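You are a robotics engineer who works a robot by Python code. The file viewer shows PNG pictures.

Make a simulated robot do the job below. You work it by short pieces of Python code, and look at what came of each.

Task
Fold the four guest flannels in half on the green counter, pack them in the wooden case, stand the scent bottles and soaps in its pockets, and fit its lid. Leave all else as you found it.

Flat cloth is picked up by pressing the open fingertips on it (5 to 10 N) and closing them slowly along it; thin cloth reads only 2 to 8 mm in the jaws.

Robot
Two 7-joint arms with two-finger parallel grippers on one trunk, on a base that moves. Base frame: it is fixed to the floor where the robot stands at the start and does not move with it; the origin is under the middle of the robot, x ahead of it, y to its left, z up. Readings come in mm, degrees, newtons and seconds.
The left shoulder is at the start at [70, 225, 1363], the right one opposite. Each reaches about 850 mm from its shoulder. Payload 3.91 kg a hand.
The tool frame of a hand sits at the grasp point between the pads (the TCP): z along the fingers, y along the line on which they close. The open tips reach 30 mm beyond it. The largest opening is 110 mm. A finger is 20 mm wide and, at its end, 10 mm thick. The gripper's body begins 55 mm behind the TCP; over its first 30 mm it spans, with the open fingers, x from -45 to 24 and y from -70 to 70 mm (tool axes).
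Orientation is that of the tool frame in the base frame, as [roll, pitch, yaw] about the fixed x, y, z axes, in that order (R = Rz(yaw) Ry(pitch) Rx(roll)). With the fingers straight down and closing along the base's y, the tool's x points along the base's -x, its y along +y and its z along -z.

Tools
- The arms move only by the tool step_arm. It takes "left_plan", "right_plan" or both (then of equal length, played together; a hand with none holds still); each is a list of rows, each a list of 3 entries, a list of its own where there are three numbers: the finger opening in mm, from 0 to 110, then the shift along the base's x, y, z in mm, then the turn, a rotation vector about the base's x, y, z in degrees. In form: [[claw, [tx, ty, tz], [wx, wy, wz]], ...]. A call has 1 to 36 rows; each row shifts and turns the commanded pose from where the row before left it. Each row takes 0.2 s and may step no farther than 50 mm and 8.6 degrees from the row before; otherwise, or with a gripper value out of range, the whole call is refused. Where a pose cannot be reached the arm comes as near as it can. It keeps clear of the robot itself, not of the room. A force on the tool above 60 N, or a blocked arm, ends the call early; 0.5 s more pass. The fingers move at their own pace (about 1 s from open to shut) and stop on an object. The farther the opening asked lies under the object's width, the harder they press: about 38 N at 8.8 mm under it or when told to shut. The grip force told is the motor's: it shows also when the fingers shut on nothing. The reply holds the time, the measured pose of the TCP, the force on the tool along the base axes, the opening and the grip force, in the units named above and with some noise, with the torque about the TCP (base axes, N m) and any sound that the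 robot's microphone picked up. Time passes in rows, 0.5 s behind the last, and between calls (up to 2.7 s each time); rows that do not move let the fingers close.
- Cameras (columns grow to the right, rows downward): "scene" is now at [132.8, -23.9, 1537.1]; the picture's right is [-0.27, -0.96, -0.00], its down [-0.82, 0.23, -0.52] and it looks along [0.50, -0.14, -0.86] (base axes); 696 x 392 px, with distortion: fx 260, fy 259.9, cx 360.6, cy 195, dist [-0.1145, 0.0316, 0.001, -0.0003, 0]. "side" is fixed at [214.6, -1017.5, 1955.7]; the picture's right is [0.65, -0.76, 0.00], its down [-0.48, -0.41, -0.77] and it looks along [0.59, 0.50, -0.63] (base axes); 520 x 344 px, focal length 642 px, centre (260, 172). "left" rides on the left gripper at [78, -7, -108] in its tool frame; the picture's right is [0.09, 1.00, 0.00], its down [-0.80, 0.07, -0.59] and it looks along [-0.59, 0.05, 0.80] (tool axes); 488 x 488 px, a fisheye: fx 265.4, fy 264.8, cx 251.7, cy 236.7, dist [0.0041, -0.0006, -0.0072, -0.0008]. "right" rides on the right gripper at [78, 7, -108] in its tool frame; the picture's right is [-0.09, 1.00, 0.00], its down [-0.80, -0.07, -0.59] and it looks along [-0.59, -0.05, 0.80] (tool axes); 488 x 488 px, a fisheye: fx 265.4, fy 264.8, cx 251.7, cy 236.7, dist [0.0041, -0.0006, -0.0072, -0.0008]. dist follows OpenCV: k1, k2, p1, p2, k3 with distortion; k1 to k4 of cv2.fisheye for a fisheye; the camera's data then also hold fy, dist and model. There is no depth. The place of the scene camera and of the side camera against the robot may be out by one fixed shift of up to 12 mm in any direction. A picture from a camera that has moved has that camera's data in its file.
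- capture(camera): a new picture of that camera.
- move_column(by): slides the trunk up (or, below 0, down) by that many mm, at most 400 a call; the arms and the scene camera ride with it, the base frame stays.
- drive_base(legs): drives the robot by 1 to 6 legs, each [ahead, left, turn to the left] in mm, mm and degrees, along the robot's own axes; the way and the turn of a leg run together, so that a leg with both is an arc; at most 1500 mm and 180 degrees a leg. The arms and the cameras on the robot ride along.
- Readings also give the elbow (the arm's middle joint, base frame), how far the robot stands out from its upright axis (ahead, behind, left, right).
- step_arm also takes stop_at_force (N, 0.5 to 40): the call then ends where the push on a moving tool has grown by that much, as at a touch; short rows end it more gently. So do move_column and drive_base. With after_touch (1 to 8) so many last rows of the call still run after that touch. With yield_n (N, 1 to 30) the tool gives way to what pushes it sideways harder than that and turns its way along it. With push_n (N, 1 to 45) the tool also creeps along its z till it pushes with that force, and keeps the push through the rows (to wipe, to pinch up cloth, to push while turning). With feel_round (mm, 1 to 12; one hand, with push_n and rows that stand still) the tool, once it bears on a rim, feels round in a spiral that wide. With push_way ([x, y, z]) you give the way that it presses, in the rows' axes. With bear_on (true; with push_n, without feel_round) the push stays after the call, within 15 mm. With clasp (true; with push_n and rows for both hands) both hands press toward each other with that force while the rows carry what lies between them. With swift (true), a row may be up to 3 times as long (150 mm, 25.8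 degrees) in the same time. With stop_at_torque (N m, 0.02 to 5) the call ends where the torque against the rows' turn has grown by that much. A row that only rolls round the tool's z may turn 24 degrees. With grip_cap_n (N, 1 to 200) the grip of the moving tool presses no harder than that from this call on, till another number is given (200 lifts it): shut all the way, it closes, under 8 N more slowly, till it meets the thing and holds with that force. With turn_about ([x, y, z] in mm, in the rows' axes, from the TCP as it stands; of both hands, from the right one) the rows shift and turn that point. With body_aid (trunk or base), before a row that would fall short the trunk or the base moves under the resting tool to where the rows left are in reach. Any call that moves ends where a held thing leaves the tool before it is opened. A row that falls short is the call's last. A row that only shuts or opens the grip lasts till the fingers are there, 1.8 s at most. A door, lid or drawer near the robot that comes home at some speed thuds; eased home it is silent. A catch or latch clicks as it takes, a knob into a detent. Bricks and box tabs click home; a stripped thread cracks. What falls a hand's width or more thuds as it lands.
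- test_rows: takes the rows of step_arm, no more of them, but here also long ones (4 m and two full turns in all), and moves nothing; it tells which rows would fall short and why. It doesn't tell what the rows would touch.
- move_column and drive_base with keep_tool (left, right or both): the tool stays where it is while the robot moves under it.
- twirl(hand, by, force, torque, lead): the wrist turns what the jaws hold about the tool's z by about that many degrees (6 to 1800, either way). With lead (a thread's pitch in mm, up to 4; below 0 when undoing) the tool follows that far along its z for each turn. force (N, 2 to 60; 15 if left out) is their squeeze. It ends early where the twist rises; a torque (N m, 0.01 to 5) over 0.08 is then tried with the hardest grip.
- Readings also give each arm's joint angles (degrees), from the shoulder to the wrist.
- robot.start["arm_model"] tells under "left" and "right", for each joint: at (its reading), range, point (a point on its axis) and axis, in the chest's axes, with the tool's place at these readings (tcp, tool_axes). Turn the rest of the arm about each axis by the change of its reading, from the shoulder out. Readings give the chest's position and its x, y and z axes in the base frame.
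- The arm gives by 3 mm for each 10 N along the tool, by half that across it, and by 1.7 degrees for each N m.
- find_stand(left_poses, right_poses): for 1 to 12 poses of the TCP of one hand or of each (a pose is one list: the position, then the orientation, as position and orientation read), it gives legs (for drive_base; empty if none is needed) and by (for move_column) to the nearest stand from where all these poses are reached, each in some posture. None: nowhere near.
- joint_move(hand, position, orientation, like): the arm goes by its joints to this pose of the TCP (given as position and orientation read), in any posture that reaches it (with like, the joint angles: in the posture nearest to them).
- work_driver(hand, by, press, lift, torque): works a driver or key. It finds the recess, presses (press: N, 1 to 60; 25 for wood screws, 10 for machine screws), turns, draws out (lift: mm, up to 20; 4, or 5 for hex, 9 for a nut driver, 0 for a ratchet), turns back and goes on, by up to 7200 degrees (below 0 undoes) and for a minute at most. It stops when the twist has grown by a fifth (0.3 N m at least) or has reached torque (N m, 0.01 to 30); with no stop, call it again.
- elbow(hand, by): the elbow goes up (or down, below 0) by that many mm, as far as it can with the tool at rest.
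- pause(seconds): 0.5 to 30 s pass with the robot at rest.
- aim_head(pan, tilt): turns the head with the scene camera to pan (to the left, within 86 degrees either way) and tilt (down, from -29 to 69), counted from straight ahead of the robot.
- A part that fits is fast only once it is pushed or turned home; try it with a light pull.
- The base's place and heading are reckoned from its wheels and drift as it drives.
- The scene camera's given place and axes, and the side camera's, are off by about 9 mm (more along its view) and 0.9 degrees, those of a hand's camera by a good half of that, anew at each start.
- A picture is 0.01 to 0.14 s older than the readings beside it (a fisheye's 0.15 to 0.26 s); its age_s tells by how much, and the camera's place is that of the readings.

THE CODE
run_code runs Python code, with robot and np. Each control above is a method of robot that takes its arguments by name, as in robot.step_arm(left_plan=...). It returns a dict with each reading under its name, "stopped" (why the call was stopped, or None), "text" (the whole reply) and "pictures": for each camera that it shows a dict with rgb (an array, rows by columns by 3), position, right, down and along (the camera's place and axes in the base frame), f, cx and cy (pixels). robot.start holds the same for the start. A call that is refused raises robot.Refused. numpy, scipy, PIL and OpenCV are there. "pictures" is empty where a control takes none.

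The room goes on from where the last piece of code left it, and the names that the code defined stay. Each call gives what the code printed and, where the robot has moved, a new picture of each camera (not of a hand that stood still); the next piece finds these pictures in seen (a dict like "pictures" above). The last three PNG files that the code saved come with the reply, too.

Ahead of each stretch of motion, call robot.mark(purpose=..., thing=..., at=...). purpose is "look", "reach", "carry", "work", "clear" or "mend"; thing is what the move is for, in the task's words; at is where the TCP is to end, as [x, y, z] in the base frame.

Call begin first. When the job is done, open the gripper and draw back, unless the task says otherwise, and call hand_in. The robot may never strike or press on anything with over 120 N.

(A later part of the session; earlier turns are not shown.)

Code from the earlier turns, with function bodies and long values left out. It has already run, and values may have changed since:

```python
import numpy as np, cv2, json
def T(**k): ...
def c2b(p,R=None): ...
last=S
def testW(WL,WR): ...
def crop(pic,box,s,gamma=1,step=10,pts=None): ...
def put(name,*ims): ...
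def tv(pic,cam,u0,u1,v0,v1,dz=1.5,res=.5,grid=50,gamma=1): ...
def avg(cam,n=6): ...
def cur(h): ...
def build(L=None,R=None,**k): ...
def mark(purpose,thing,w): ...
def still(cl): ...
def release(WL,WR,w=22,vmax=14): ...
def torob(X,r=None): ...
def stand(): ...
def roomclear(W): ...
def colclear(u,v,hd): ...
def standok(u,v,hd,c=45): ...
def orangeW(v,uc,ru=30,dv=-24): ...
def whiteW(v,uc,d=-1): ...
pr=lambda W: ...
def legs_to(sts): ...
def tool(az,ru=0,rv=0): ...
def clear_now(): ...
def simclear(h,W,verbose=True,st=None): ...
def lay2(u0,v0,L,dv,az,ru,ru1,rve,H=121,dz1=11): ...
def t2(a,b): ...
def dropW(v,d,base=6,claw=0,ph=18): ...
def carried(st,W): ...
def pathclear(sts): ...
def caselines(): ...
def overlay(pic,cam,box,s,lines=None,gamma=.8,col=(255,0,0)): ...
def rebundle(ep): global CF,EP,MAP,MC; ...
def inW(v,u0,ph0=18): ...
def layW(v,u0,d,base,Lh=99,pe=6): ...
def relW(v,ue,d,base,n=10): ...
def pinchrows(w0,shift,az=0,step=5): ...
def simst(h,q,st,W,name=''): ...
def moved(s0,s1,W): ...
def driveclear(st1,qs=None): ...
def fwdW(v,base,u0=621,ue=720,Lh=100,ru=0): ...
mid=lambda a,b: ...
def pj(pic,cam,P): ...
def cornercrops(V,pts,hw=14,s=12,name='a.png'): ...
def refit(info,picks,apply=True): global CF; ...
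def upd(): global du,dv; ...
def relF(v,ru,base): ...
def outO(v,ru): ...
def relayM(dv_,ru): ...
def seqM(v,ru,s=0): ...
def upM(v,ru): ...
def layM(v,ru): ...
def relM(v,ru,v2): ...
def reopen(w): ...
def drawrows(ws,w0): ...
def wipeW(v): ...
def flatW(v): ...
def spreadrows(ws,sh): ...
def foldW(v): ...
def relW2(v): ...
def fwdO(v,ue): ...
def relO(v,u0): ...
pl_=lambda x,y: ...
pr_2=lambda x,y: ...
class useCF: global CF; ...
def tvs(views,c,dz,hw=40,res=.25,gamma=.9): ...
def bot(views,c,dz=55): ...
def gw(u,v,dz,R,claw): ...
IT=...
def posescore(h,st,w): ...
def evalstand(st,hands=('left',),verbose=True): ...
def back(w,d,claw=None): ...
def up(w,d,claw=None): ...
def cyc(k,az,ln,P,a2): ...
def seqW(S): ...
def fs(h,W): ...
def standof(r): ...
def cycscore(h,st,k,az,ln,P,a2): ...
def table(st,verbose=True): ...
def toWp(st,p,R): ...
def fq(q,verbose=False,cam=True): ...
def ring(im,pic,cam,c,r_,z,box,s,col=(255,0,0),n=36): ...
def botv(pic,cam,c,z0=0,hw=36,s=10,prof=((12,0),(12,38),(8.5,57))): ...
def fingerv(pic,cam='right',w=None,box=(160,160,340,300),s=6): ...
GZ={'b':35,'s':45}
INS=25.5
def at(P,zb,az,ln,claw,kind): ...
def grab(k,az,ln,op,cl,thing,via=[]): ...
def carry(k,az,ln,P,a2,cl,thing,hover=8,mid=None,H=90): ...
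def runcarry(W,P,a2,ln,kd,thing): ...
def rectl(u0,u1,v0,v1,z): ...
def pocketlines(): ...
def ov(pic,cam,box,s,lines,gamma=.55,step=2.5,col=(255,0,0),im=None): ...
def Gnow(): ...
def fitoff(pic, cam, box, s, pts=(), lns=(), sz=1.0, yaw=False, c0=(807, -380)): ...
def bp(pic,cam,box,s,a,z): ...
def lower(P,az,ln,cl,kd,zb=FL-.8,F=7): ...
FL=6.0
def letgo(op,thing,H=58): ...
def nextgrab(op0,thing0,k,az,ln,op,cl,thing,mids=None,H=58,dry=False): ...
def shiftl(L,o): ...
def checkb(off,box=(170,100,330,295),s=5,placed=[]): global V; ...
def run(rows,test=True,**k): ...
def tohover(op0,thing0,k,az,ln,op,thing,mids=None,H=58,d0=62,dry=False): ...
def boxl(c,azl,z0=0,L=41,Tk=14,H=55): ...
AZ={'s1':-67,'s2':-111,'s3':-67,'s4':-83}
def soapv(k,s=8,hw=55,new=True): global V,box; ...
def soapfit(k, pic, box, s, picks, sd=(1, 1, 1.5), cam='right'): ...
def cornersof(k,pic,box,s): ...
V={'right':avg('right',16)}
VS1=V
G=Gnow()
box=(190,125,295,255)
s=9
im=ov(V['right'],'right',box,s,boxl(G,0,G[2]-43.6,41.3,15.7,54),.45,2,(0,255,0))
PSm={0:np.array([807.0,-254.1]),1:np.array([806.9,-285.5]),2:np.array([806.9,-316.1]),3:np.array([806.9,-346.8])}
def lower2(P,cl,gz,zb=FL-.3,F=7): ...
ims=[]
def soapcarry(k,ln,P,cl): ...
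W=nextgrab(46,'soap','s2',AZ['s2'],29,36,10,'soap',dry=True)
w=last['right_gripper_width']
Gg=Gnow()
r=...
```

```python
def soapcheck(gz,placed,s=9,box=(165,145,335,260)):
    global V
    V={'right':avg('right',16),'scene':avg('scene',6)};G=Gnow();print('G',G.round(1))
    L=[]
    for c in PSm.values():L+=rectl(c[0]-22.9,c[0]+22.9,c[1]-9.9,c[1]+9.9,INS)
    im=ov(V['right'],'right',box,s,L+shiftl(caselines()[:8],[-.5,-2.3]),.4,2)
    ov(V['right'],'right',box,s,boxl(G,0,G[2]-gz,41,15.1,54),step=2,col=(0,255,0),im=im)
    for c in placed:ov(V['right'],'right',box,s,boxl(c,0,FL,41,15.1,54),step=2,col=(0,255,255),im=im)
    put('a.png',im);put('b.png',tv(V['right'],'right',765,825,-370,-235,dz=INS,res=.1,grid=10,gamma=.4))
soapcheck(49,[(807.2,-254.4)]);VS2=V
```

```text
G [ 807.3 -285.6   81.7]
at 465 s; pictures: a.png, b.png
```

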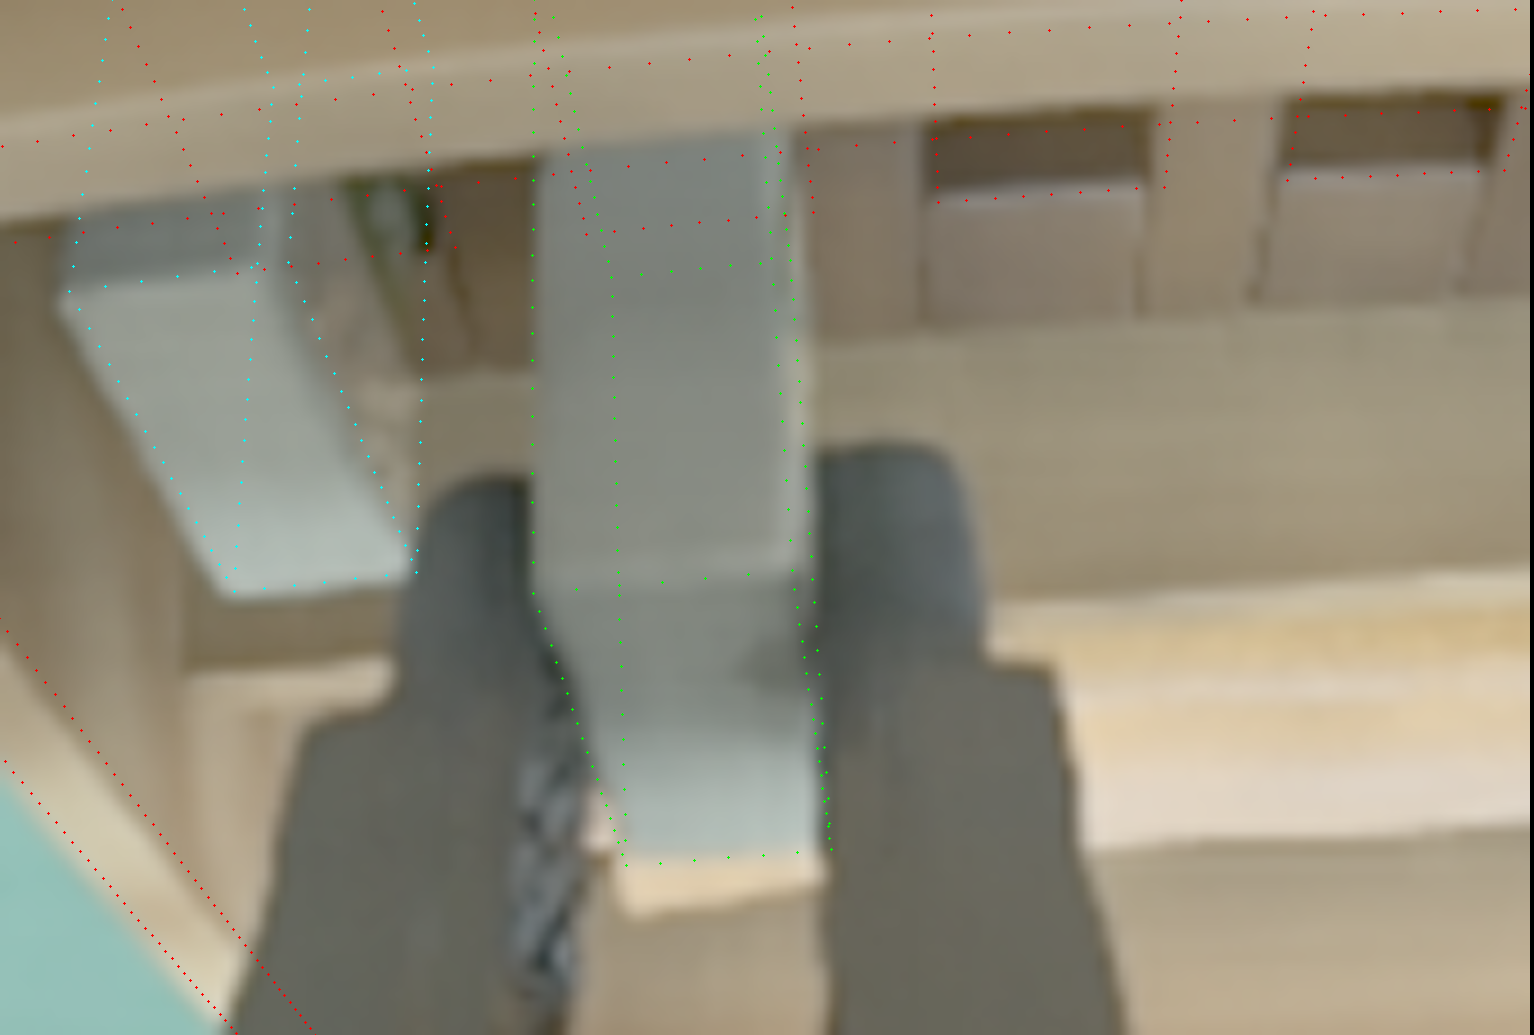

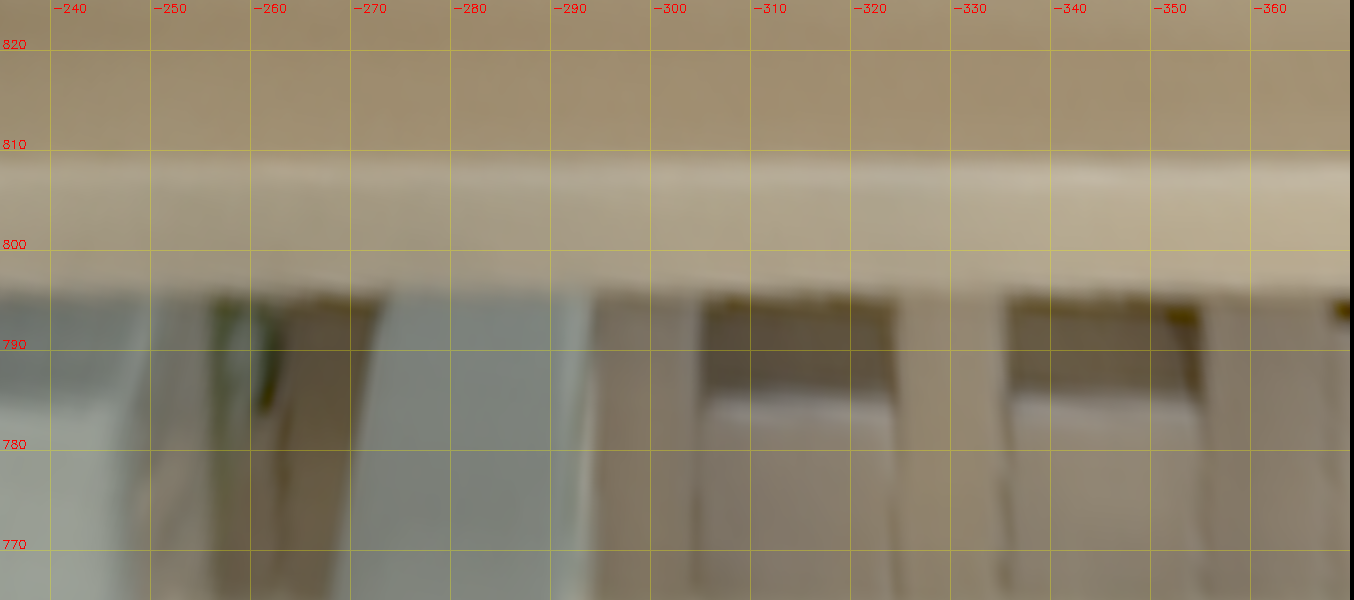

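```python
PSm={0:np.array([807.0,-253.6]),1:np.array([807.2,-284.4]),2:np.array([807.2,-315.0]),3:np.array([807.2,-345.6])}
r=lower2(PSm[1],10,49)
```

```text
t 466.8 stopped stopped in row 6 (right hand): the force on the tool changed by as much as was asked; the commanded pose now lies on the row's line, as far along as the tool got base [988.8, -557.4, 54.2] chest z 1411.4
left tip(c) [ 244.4 -197.5  953.9] z-axis [-0.37, 0.06, -0.93] az -44.5 F [0.5, 1.5, 0.8] w 26.2 g 0.1 q [-40, 27, 4, 125, 40, -97, 47] elb [ 147. -508. 1194.]
right tip(c) [ 801.5 -284.8  876.5] z-axis [-0.49, -0.0, -0.87] az -0.3 F [1.2, -2.4, 0.0] w 15.1 g 19.0 q [77, 32, -126, 79, -35, 24, 23] elb [ 985. -494. 1341.]
  > right joints allow a turn about the tool's z of: [170.0, -210.0]
  > stopped in row 6 (right hand): the force on the tool changed by as much as was asked; the commanded pose now lies on the row's line, as far along as the tool got
foot at [ 806.4 -284.8    6.2]
at 467 s; pictures: scene, right, side
```

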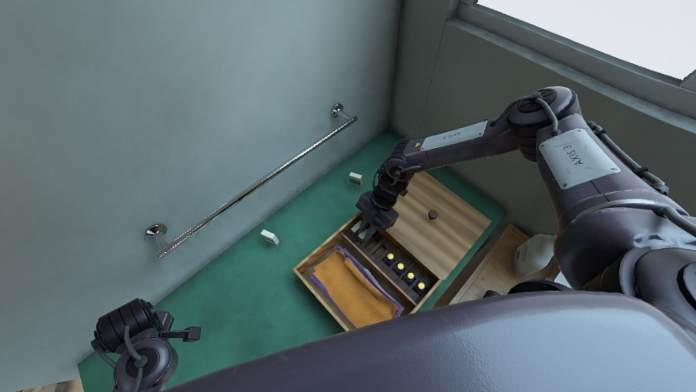

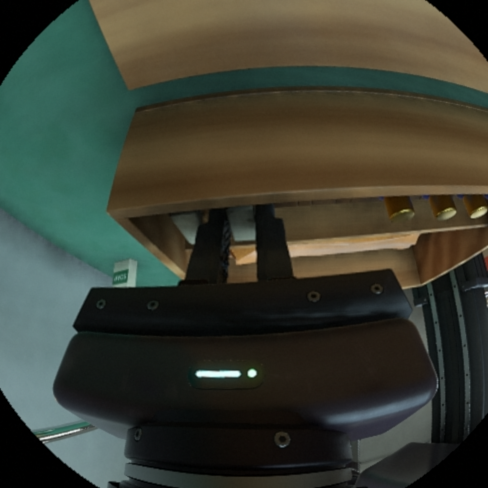

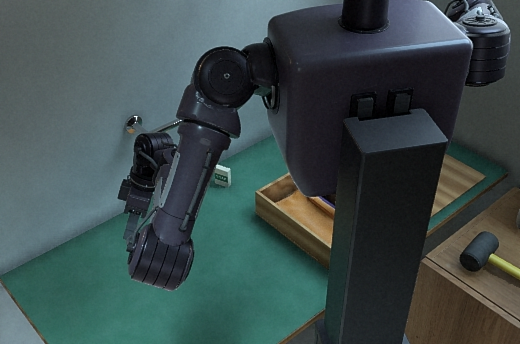

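```python
def soapmid(k,ln,op):
    w0=cur('right');g=at(IT[k],0,AZ[k],ln,op,'s');pre=back(g,72);a=up(w0,64)[0];b=pre[0]
    p=a+(b-a)*.55;p[2]=max(a[2],b[2])+8
    return [(p,tool(AZ[k]*.7,ln),op)]
W=nextgrab(19.5,'soap','s1',AZ['s1'],30,36,10,'soap',mids=soapmid('s1',30,36),dry=True)
q=simst('right',last['right_joint angles'],stand(),[cur('right')]+W+soapcarry('s1',30,PSm[2],10))
r=nextgrab(19.5,'soap','s1',AZ['s1'],30,36,10,'soap',mids=soapmid('s1',30,36))
w=last['right_gripper_width'];Gg=Gnow();print('G at grip',Gg)
if r and 12<w<18 and last['right_grip_force']>10:
    r=runcarry(soapcarry('s1',30,PSm[2],10),PSm[2],0,30,'s','soap')
    soapcheck(Gg[2],[(807.2,-253.8),(806.6,-284.6)]);VS3=V
```

```text
right wall,rail,back,counter [ 60.  35. 189. 100.] err 0.0 q [ 55.  -3. -98.  53. -32. -22.  79.]
every row is in reach
 right wall,rail,back,counter [ 60.  32. 182. 100.] err 0.0 marg 17.0 q [ 56.  42. -87.  82. -63.   9.   5.]
right wall,rail,back,counter [ 60.  35. 189. 100.] err 0.0 q [ 55.  -3. -98.  53. -32. -22.  79.]
every row is in reach
t 467.6 stopped None base [988.8, -557.4, 54.2] chest z 1411.4
left tip(c) [ 244.3 -197.5  953.9] z-axis [-0.37, 0.06, -0.93] az -44.5 F [0.4, 1.6, 0.9] w 26.2 g 0.1 q [-40, 27, 4, 125, 40, -97, 47] elb [ 147. -508. 1194.]
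right tip(c) [ 801.7 -284.2  876.4] z-axis [-0.49, -0.0, -0.87] az -0.3 F [1.0, -0.9, 0.4] w 19.1 g 0.0 q [77, 32, -126, 79, -35, 24, 23] elb [ 985. -494. 1340.]
  > right joints allow a turn about the tool's z of: [170.0, -210.0]
t 473.8 stopped None base [988.8, -557.4, 54.2] chest z 1411.5
left tip(c) [ 243.7 -197.4  953.7] z-axis [-0.37, 0.06, -0.93] az -44.5 F [1.3, 1.3, 0.9] w 26.2 g 0.1 q [-40, 27, 4, 125, 40, -97, 48] elb [ 146. -507. 1195.]
right tip(c) [596.9 -75.9 869.9] z-axis [-0.19, 0.45, -0.87] az -67.0 F [1.4, -0.3, 0.1] w 15.0 g 22.4 q [60, -4, -106, 56, -30, -19, 89] elb [ 824. -406. 1259.]
  > right joints allow a turn about the tool's z of: [150.0, -300.0]
G at grip [598.8 -80.5  48.6]
right wall,rail,back,counter [ 59.  32. 172. 100.] err 0.0 q [  72.   41. -112.   85.  -47.   18.   16.]
rows 17
t 477.8 stopped None base [988.8, -557.4, 54.2] chest z 1412.2
left tip(c) [ 244.4 -197.7  954. ] z-axis [-0.37, 0.06, -0.93] az -44.5 F [1.4, 3.0, 0.9] w 26.2 g 0.0 q [-40, 27, 4, 125, 40, -97, 47] elb [ 147. -508. 1195.]
right tip(c) [ 802.6 -315.9  902.8] z-axis [-0.5, -0.0, -0.86] az 0.0 F [0.1, -1.9, 0.6] w 15.0 g 22.2 q [80, 39, -125, 89, -37, 21, 22] elb [1006. -525. 1358.]
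  > right joints allow a turn about the tool's z of: [170.0, -200.0]
G [ 807.6 -315.8   81.4]
at 478 s; pictures: scene, right, side, a.png, b.png
```

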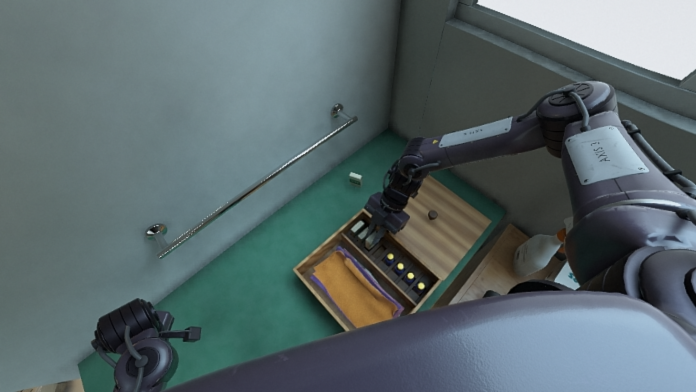

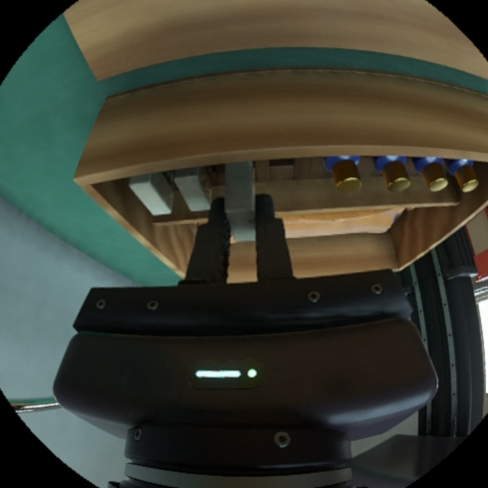

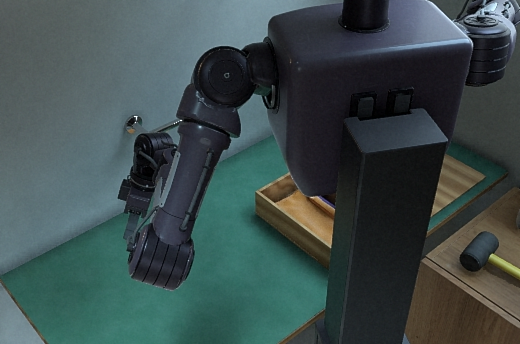

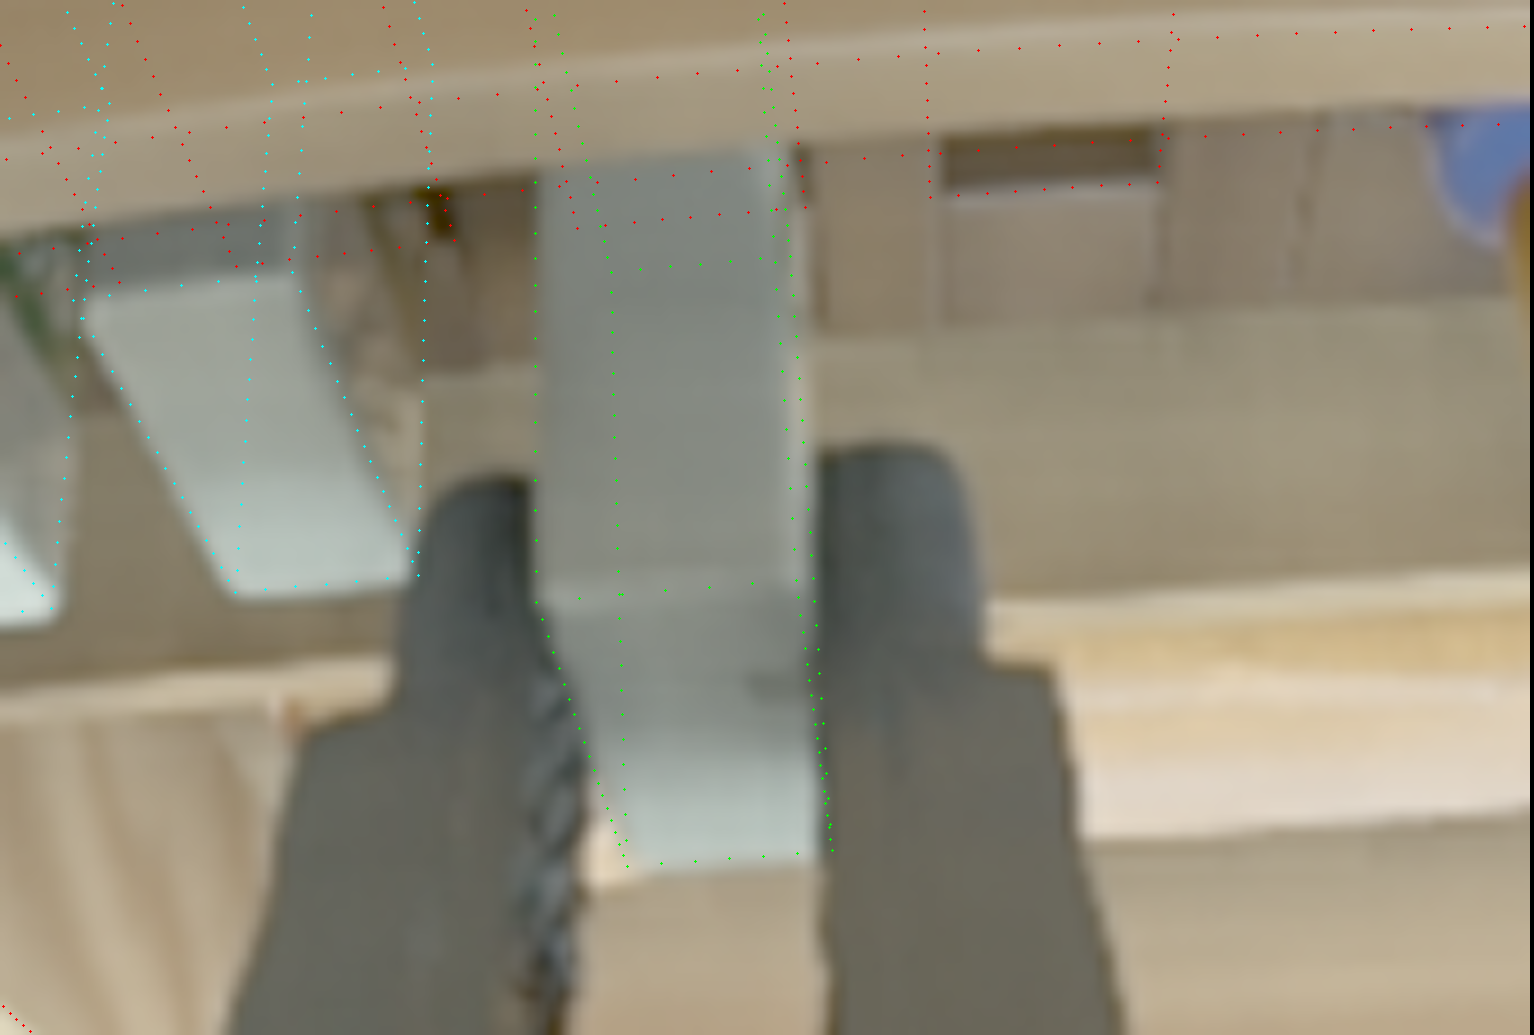

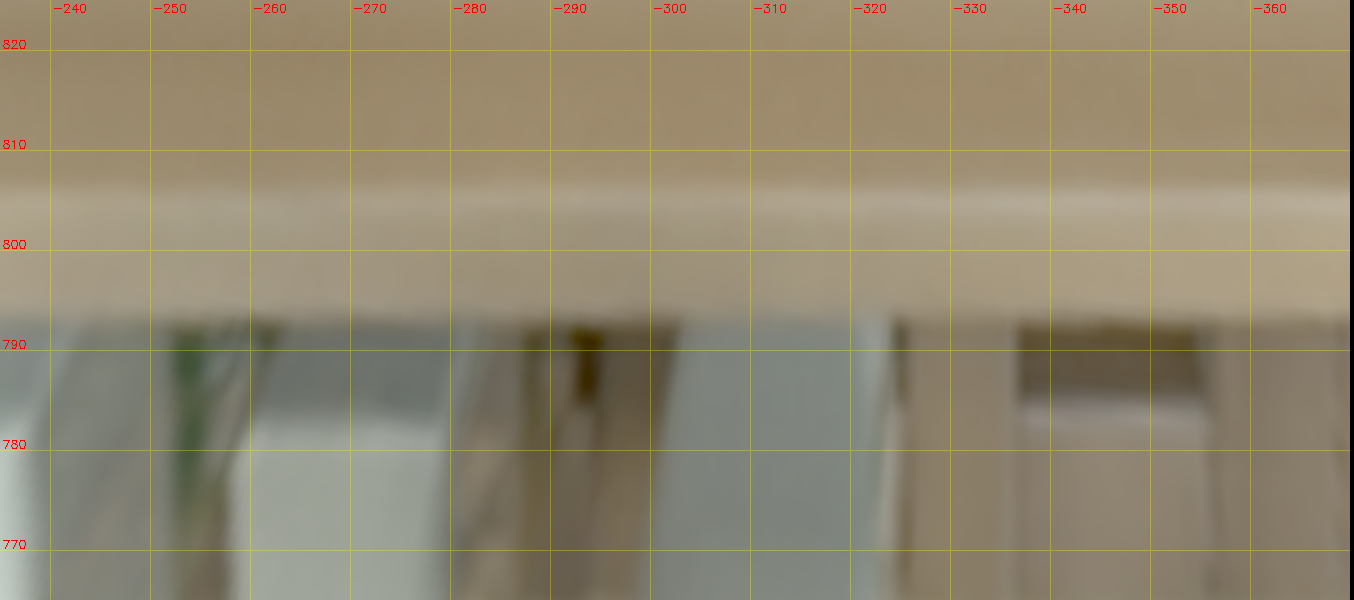

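```python
PSm[2]=np.array([807.7,-315.7]);PSm[3]=np.array([807.3,-346.2])
r=lower2(PSm[2],10,Gg[2],zb=FL)
if Gnow()[2]-Gg[2]<9:
    W=nextgrab(19.5,'soap','s3',AZ['s3'],28,36,10,'soap',mids=soapmid('s3',29,36),dry=True)
    q=simst('right',last['right_joint angles'],stand(),[cur('right')]+W+soapcarry('s3',28,PSm[3],10))
    r=nextgrab(19.5,'soap','s3',AZ['s3'],28,36,10,'soap',mids=soapmid('s3',29,36))
    w=last['right_gripper_width'];Gg=Gnow();print('G at grip',Gg)
    if r and 12<w<18 and last['right_grip_force']>10:
        r=runcarry(soapcarry('s3',28,PSm[3],10),PSm[3],0,28,'s','soap')
        soapcheck(Gg[2],[(807.2,-315.7),(806.6,-284.6)]);VS4=V
```

```text
t 479.4 stopped None base [988.8, -557.4, 54.2] chest z 1412.3
left tip(c) [ 244.3 -197.6  954. ] z-axis [-0.37, 0.06, -0.93] az -44.5 F [1.5, 3.1, 0.7] w 26.2 g 0.1 q [-40, 27, 4, 125, 40, -97, 47] elb [ 147. -508. 1195.]
right tip(c) [ 802.1 -315.5  876.3] z-axis [-0.5, -0.0, -0.86] az 0.1 F [-0.8, -0.8, 0.3] w 15.0 g 22.0 q [76, 37, -125, 84, -35, 21, 21] elb [ 998. -518. 1341.]
  > right joints allow a turn about the tool's z of: [170.0, -200.0]
foot at [ 807.1 -315.5    6.3]
right wall,rail,back,counter [ 87.  56. 168. 105.] err 0.0 q [ 63.  21. -99.  42. -34.  11.  62.]
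every row is in reach
 right wall,rail,back,counter [ 87.  55. 171. 105.] err 0.0 marg 18.0 q [ 56.  47. -90.  90. -60.   6.   8.]
right wall,rail,back,counter [ 87.  56. 168. 105.] err 0.0 q [ 63.  21. -99.  42. -34.  11.  62.]
every row is in reach
t 480.4 stopped None base [988.8, -557.4, 54.2] chest z 1412.2
left tip(c) [ 244.3 -197.7  954. ] z-axis [-0.37, 0.06, -0.93] az -44.5 F [1.4, 2.8, 0.8] w 26.2 g 0.0 q [-40, 27, 4, 125, 40, -97, 47] elb [ 147. -508. 1195.]
right tip(c) [ 802.5 -315.4  875.6] z-axis [-0.5, -0.0, -0.86] az 0.0 F [-0.5, -1.0, 1.0] w 19.0 g 0.0 q [76, 37, -125, 84, -35, 21, 21] elb [ 998. -518. 1341.]
  > right joints allow a turn about the tool's z of: [170.0, -200.0]
t 485.2 stopped None base [988.8, -557.4, 54.2] chest z 1412.2
left tip(c) [ 244.2 -197.5  953.9] z-axis [-0.37, 0.06, -0.93] az -44.5 F [-0.4, 2.2, 0.5] w 26.2 g 0.0 q [-40, 27, 4, 125, 40, -97, 47] elb [ 147. -508. 1195.]
right tip(c) [ 935.3 -106.6  869.5] z-axis [-0.18, 0.43, -0.88] az -67.0 F [0.2, -1.5, -0.9] w 15.0 g 22.0 q [67, 24, -108, 48, -29, 12, 70] elb [ 950. -473. 1295.]
  > right joints allow a turn about the tool's z of: [230.0, -270.0]
G at grip [ 937.1 -111.    48.3]
right wall,rail,back,counter [ 86.  55. 162. 104.] err 0.0 q [  72.   46. -113.   92.  -46.   13.   16.]
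rows 16
t 488.6 stopped None base [988.8, -557.4, 54.2] chest z 1412.9
left tip(c) [ 244.3 -198.   954.1] z-axis [-0.37, 0.06, -0.93] az -44.5 F [-0.9, 0.6, 0.0] w 26.2 g 0.1 q [-40, 27, 4, 125, 40, -97, 47] elb [ 147. -508. 1195.]
right tip(c) [ 802.9 -347.1  903.1] z-axis [-0.47, -0.0, -0.88] az -0.1 F [1.0, -2.5, 0.3] w 15.0 g 22.9 q [80, 44, -125, 95, -38, 15, 22] elb [1016. -549. 1361.]
  > right joints allow a turn about the tool's z of: [160.0, -200.0]
G [ 807.7 -347.1   81.9]
at 489 s; pictures: scene, right, side, a.png, b.png
```

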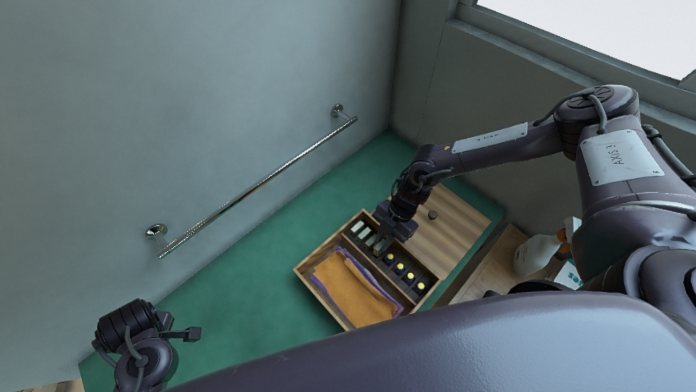

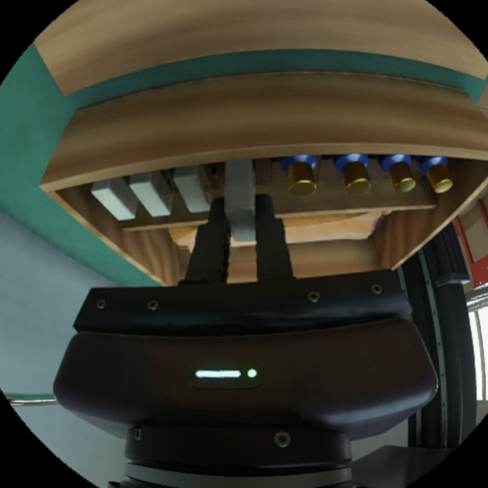

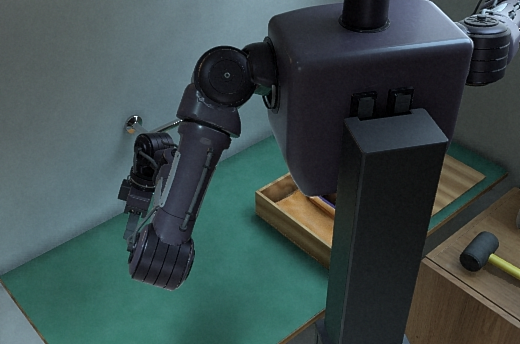

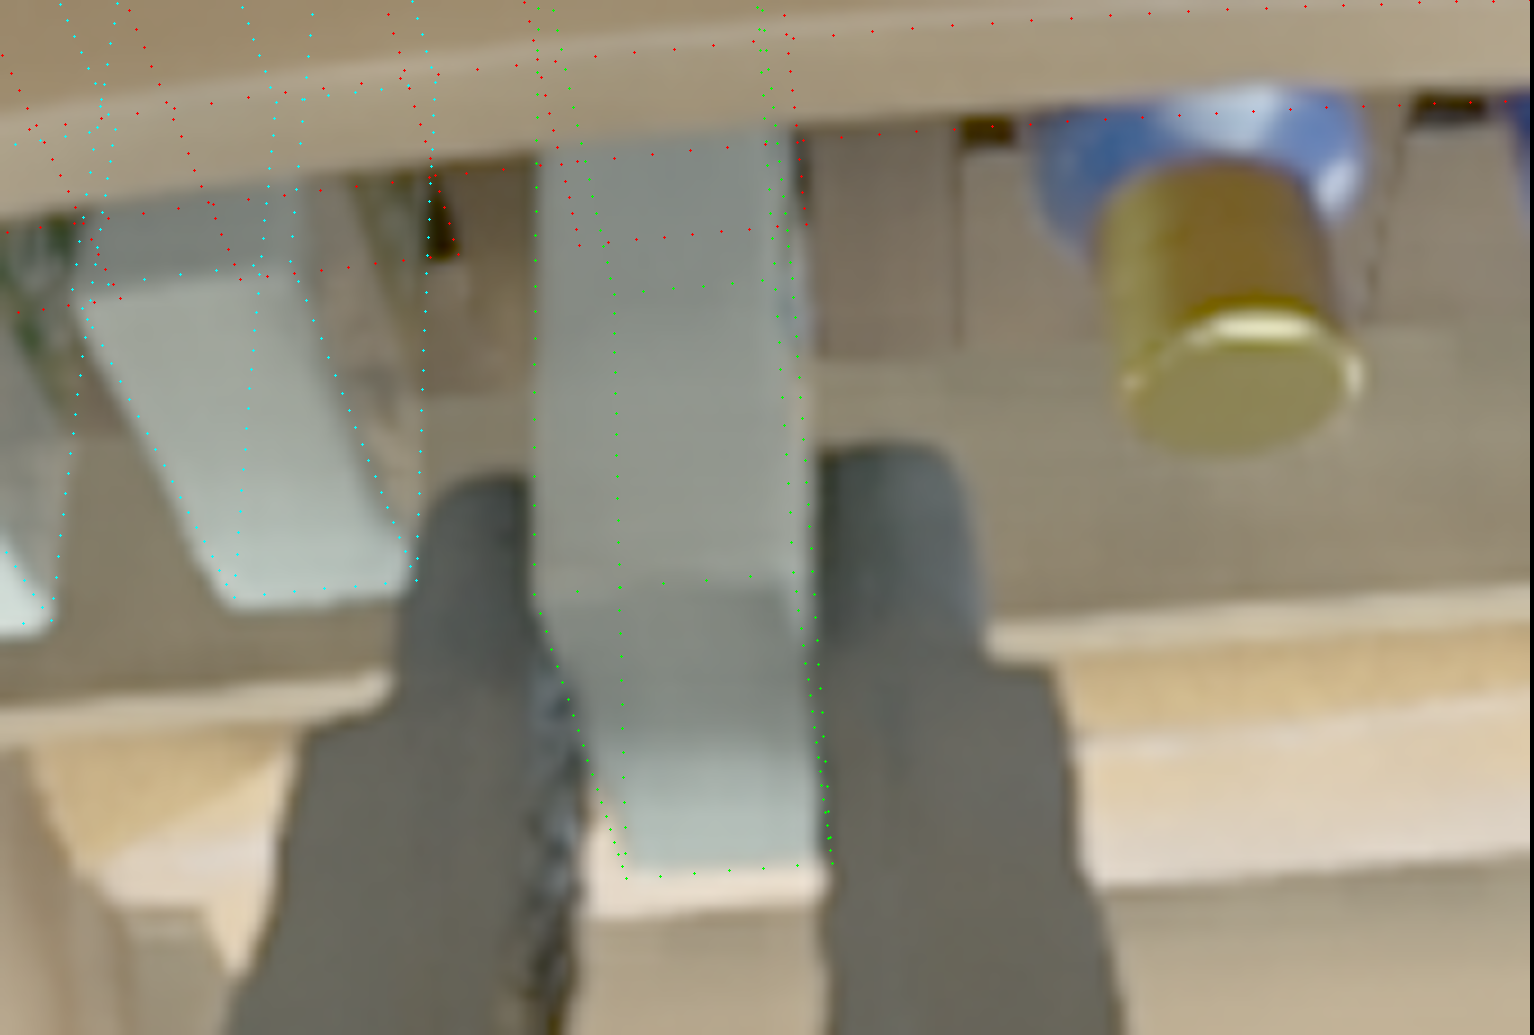

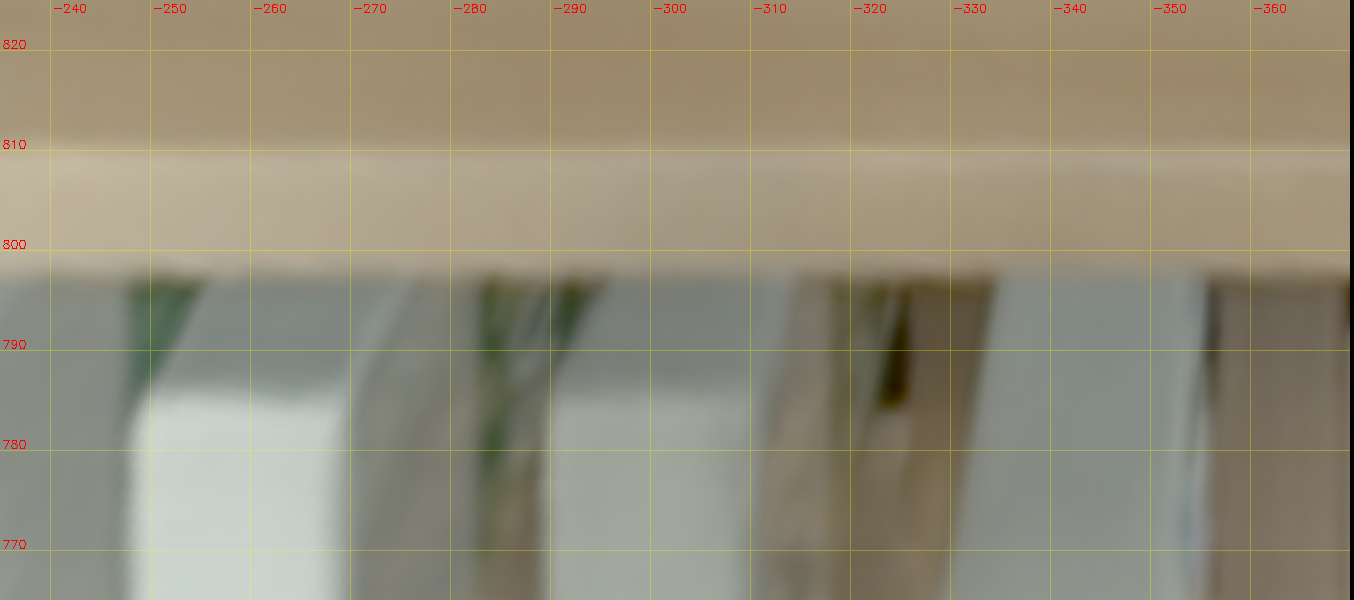

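```python
PSm[3]=np.array([807.6,-346.7])
r=lower2(PSm[3],10,Gg[2],zb=FL)
s=stand()
for az in(30,0,-20,-45,-70,-90):
    W=[gw(1015,-388,90,tool(az),50),gw(1015,-388,25,tool(az),50),gw(1005,-388,120,tool(az),50),gw(724,-380,120,tool(az),50),gw(724,-380,90,tool(az),50)]
    simst('right',last['right_joint angles'],s,[cur('right'),up(cur('right'),60)]+W,str(az))
    print('  ',testW(None,[c2b(p,R)+(c,) for p,R,c in [up(cur('right'),60)]+W]))
```

```text
t 490.3 stopped None base [988.8, -557.4, 54.2] chest z 1412.9
left tip(c) [ 244.4 -197.7  954.1] z-axis [-0.37, 0.06, -0.93] az -44.5 F [-0.9, 0.6, -0.3] w 26.2 g 0.0 q [-40, 27, 4, 125, 40, -97, 47] elb [ 147. -508. 1195.]
right tip(c) [ 803.2 -346.2  875.5] z-axis [-0.47, -0.0, -0.88] az -0.1 F [0.9, -0.6, 1.0] w 15.0 g 22.4 q [76, 41, -125, 90, -36, 16, 20] elb [1008. -540. 1344.]
  > right joints allow a turn about the tool's z of: [170.0, -200.0]
foot at [ 807.9 -346.2    6. ]
30 right wall,rail,back,counter [271. 203. 126.  98.] err 0.0 marg 7.0 q [  61.   32. -102.  109.  -71.  -32.   16.]
   every row is in reach
0 right wall,rail,back,counter [271. 203. 115.  98.] err 0.0 marg 7.0 q [  60.   32. -101.  108.  -72.  -32.   45.]
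   every row is in reach
-20 right wall,rail,back,counter [271. 203. 120.  98.] err 0.0 marg 6.0 q [  60.   32. -100.  108.  -72.  -32.   65.]
   every row is in reach
-45 right wall,rail,back,counter [271. 203. 138.  98.] err 0.0 marg 5.0 q [ 59.  32. -99. 108. -73. -33.  90.]
   every row is in reach
-70 right wall,rail,back,counter [271. 203. 147.  98.] err 0.0 marg 4.0 q [ 57.  32. -97. 108. -74. -34. 114.]
   every row is in reach
-90 right wall,rail,back,counter [271. 203. 146.  98.] err 0.0 marg 3.0 q [ 55.  33. -94. 108. -76. -35. 133.]
   every row is in reach
at 490 s; pictures: scene, right, side
```

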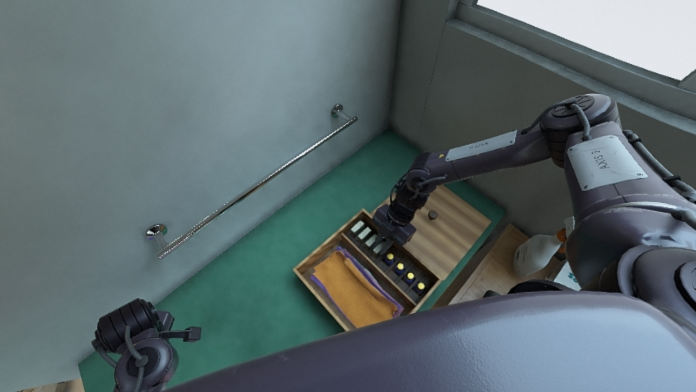

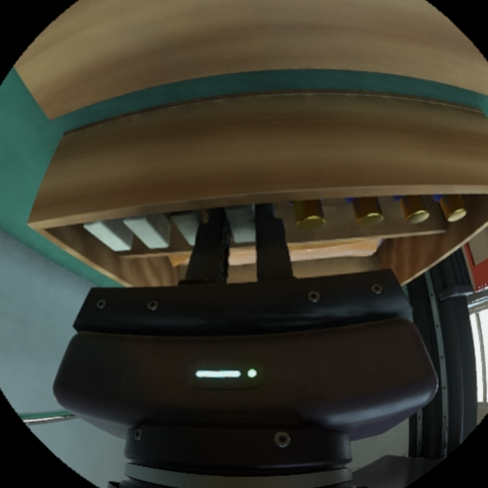

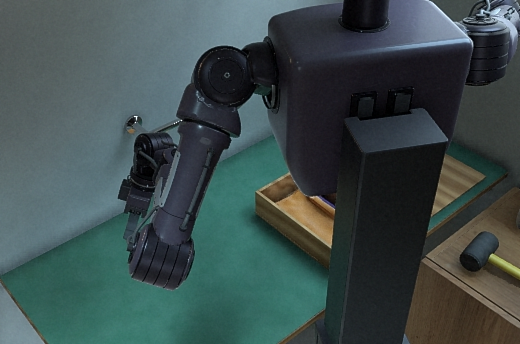

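```python
VS5={'right':avg('right',8)}
w0=cur('right');KN=np.array([1014.5,-387.5])
W=[up(w0,22,19.5),(w0[0]+[10,-2,58],w0[1],19.5),gw(900,-365,118,tool(0,17),36),gw(KN[0]-12,KN[1]+2,100,tool(0,2),46),gw(*KN,72,tool(0),46)]
simclear('right',W);rows=build(None,W,vmax=36,tail=2);P=[[max(19.5,r_[0])]+r_[1:] for r_ in rows['right_plan']];print(T(right_plan=P))
mark('clear','soap',W[1]);r=run({'right_plan':still([19.5])},test=False)
mark('reach','lid',gw(*KN,24,tool(0),46));r=run({'right_plan':P})
VL={'right':avg('right',16),'scene':avg('scene',10)}
put('a.png',crop(VL['scene'],(280,195,460,345),8,.75))
put('b.png',crop(VL['right'],(0,0,488,300),3,.75))
```

```text
right wall,rail,back,counter [271. 205. 116. 110.] err 0.0 q [  81.   54. -124.   87.  -49.   -3.    5.]
every row is in reach
t 491.2 stopped None base [988.8, -557.4, 54.2] chest z 1412.9
left tip(c) [ 244.5 -197.7  954.1] z-axis [-0.37, 0.06, -0.93] az -44.5 F [-0.9, 0.6, -0.2] w 26.2 g 0.1 q [-40, 27, 4, 125, 40, -97, 47] elb [ 147. -508. 1195.]
right tip(c) [ 803.4 -346.9  875. ] z-axis [-0.47, -0.0, -0.88] az -0.2 F [0.7, -1.1, 0.5] w 19.0 g 0.1 q [76, 42, -125, 90, -36, 16, 20] elb [1008. -540. 1344.]
  > right joints allow a turn about the tool's z of: [170.0, -200.0]
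t 493.5 stopped None base [988.8, -557.4, 54.2] chest z 1411.8
left tip(c) [ 245.  -198.   954.2] z-axis [-0.37, 0.06, -0.93] az -44.5 F [0.6, 2.1, 0.0] w 26.2 g 0.1 q [-40, 27, 4, 125, 40, -97, 47] elb [ 147. -508. 1194.]
right tip(c) [1014.9 -387.9  891.7] z-axis [-0.01, -0.0, -1.0] az 0.2 F [-0.5, -0.8, -0.5] w 45.0 g 0.1 q [80, 56, -121, 89, -50, -5, 4] elb [1032. -609. 1370.]
  > right joints allow a turn about the tool's z of: [180.0, -180.0]
at 494 s; pictures: scene, right, side, a.png, b.png
```

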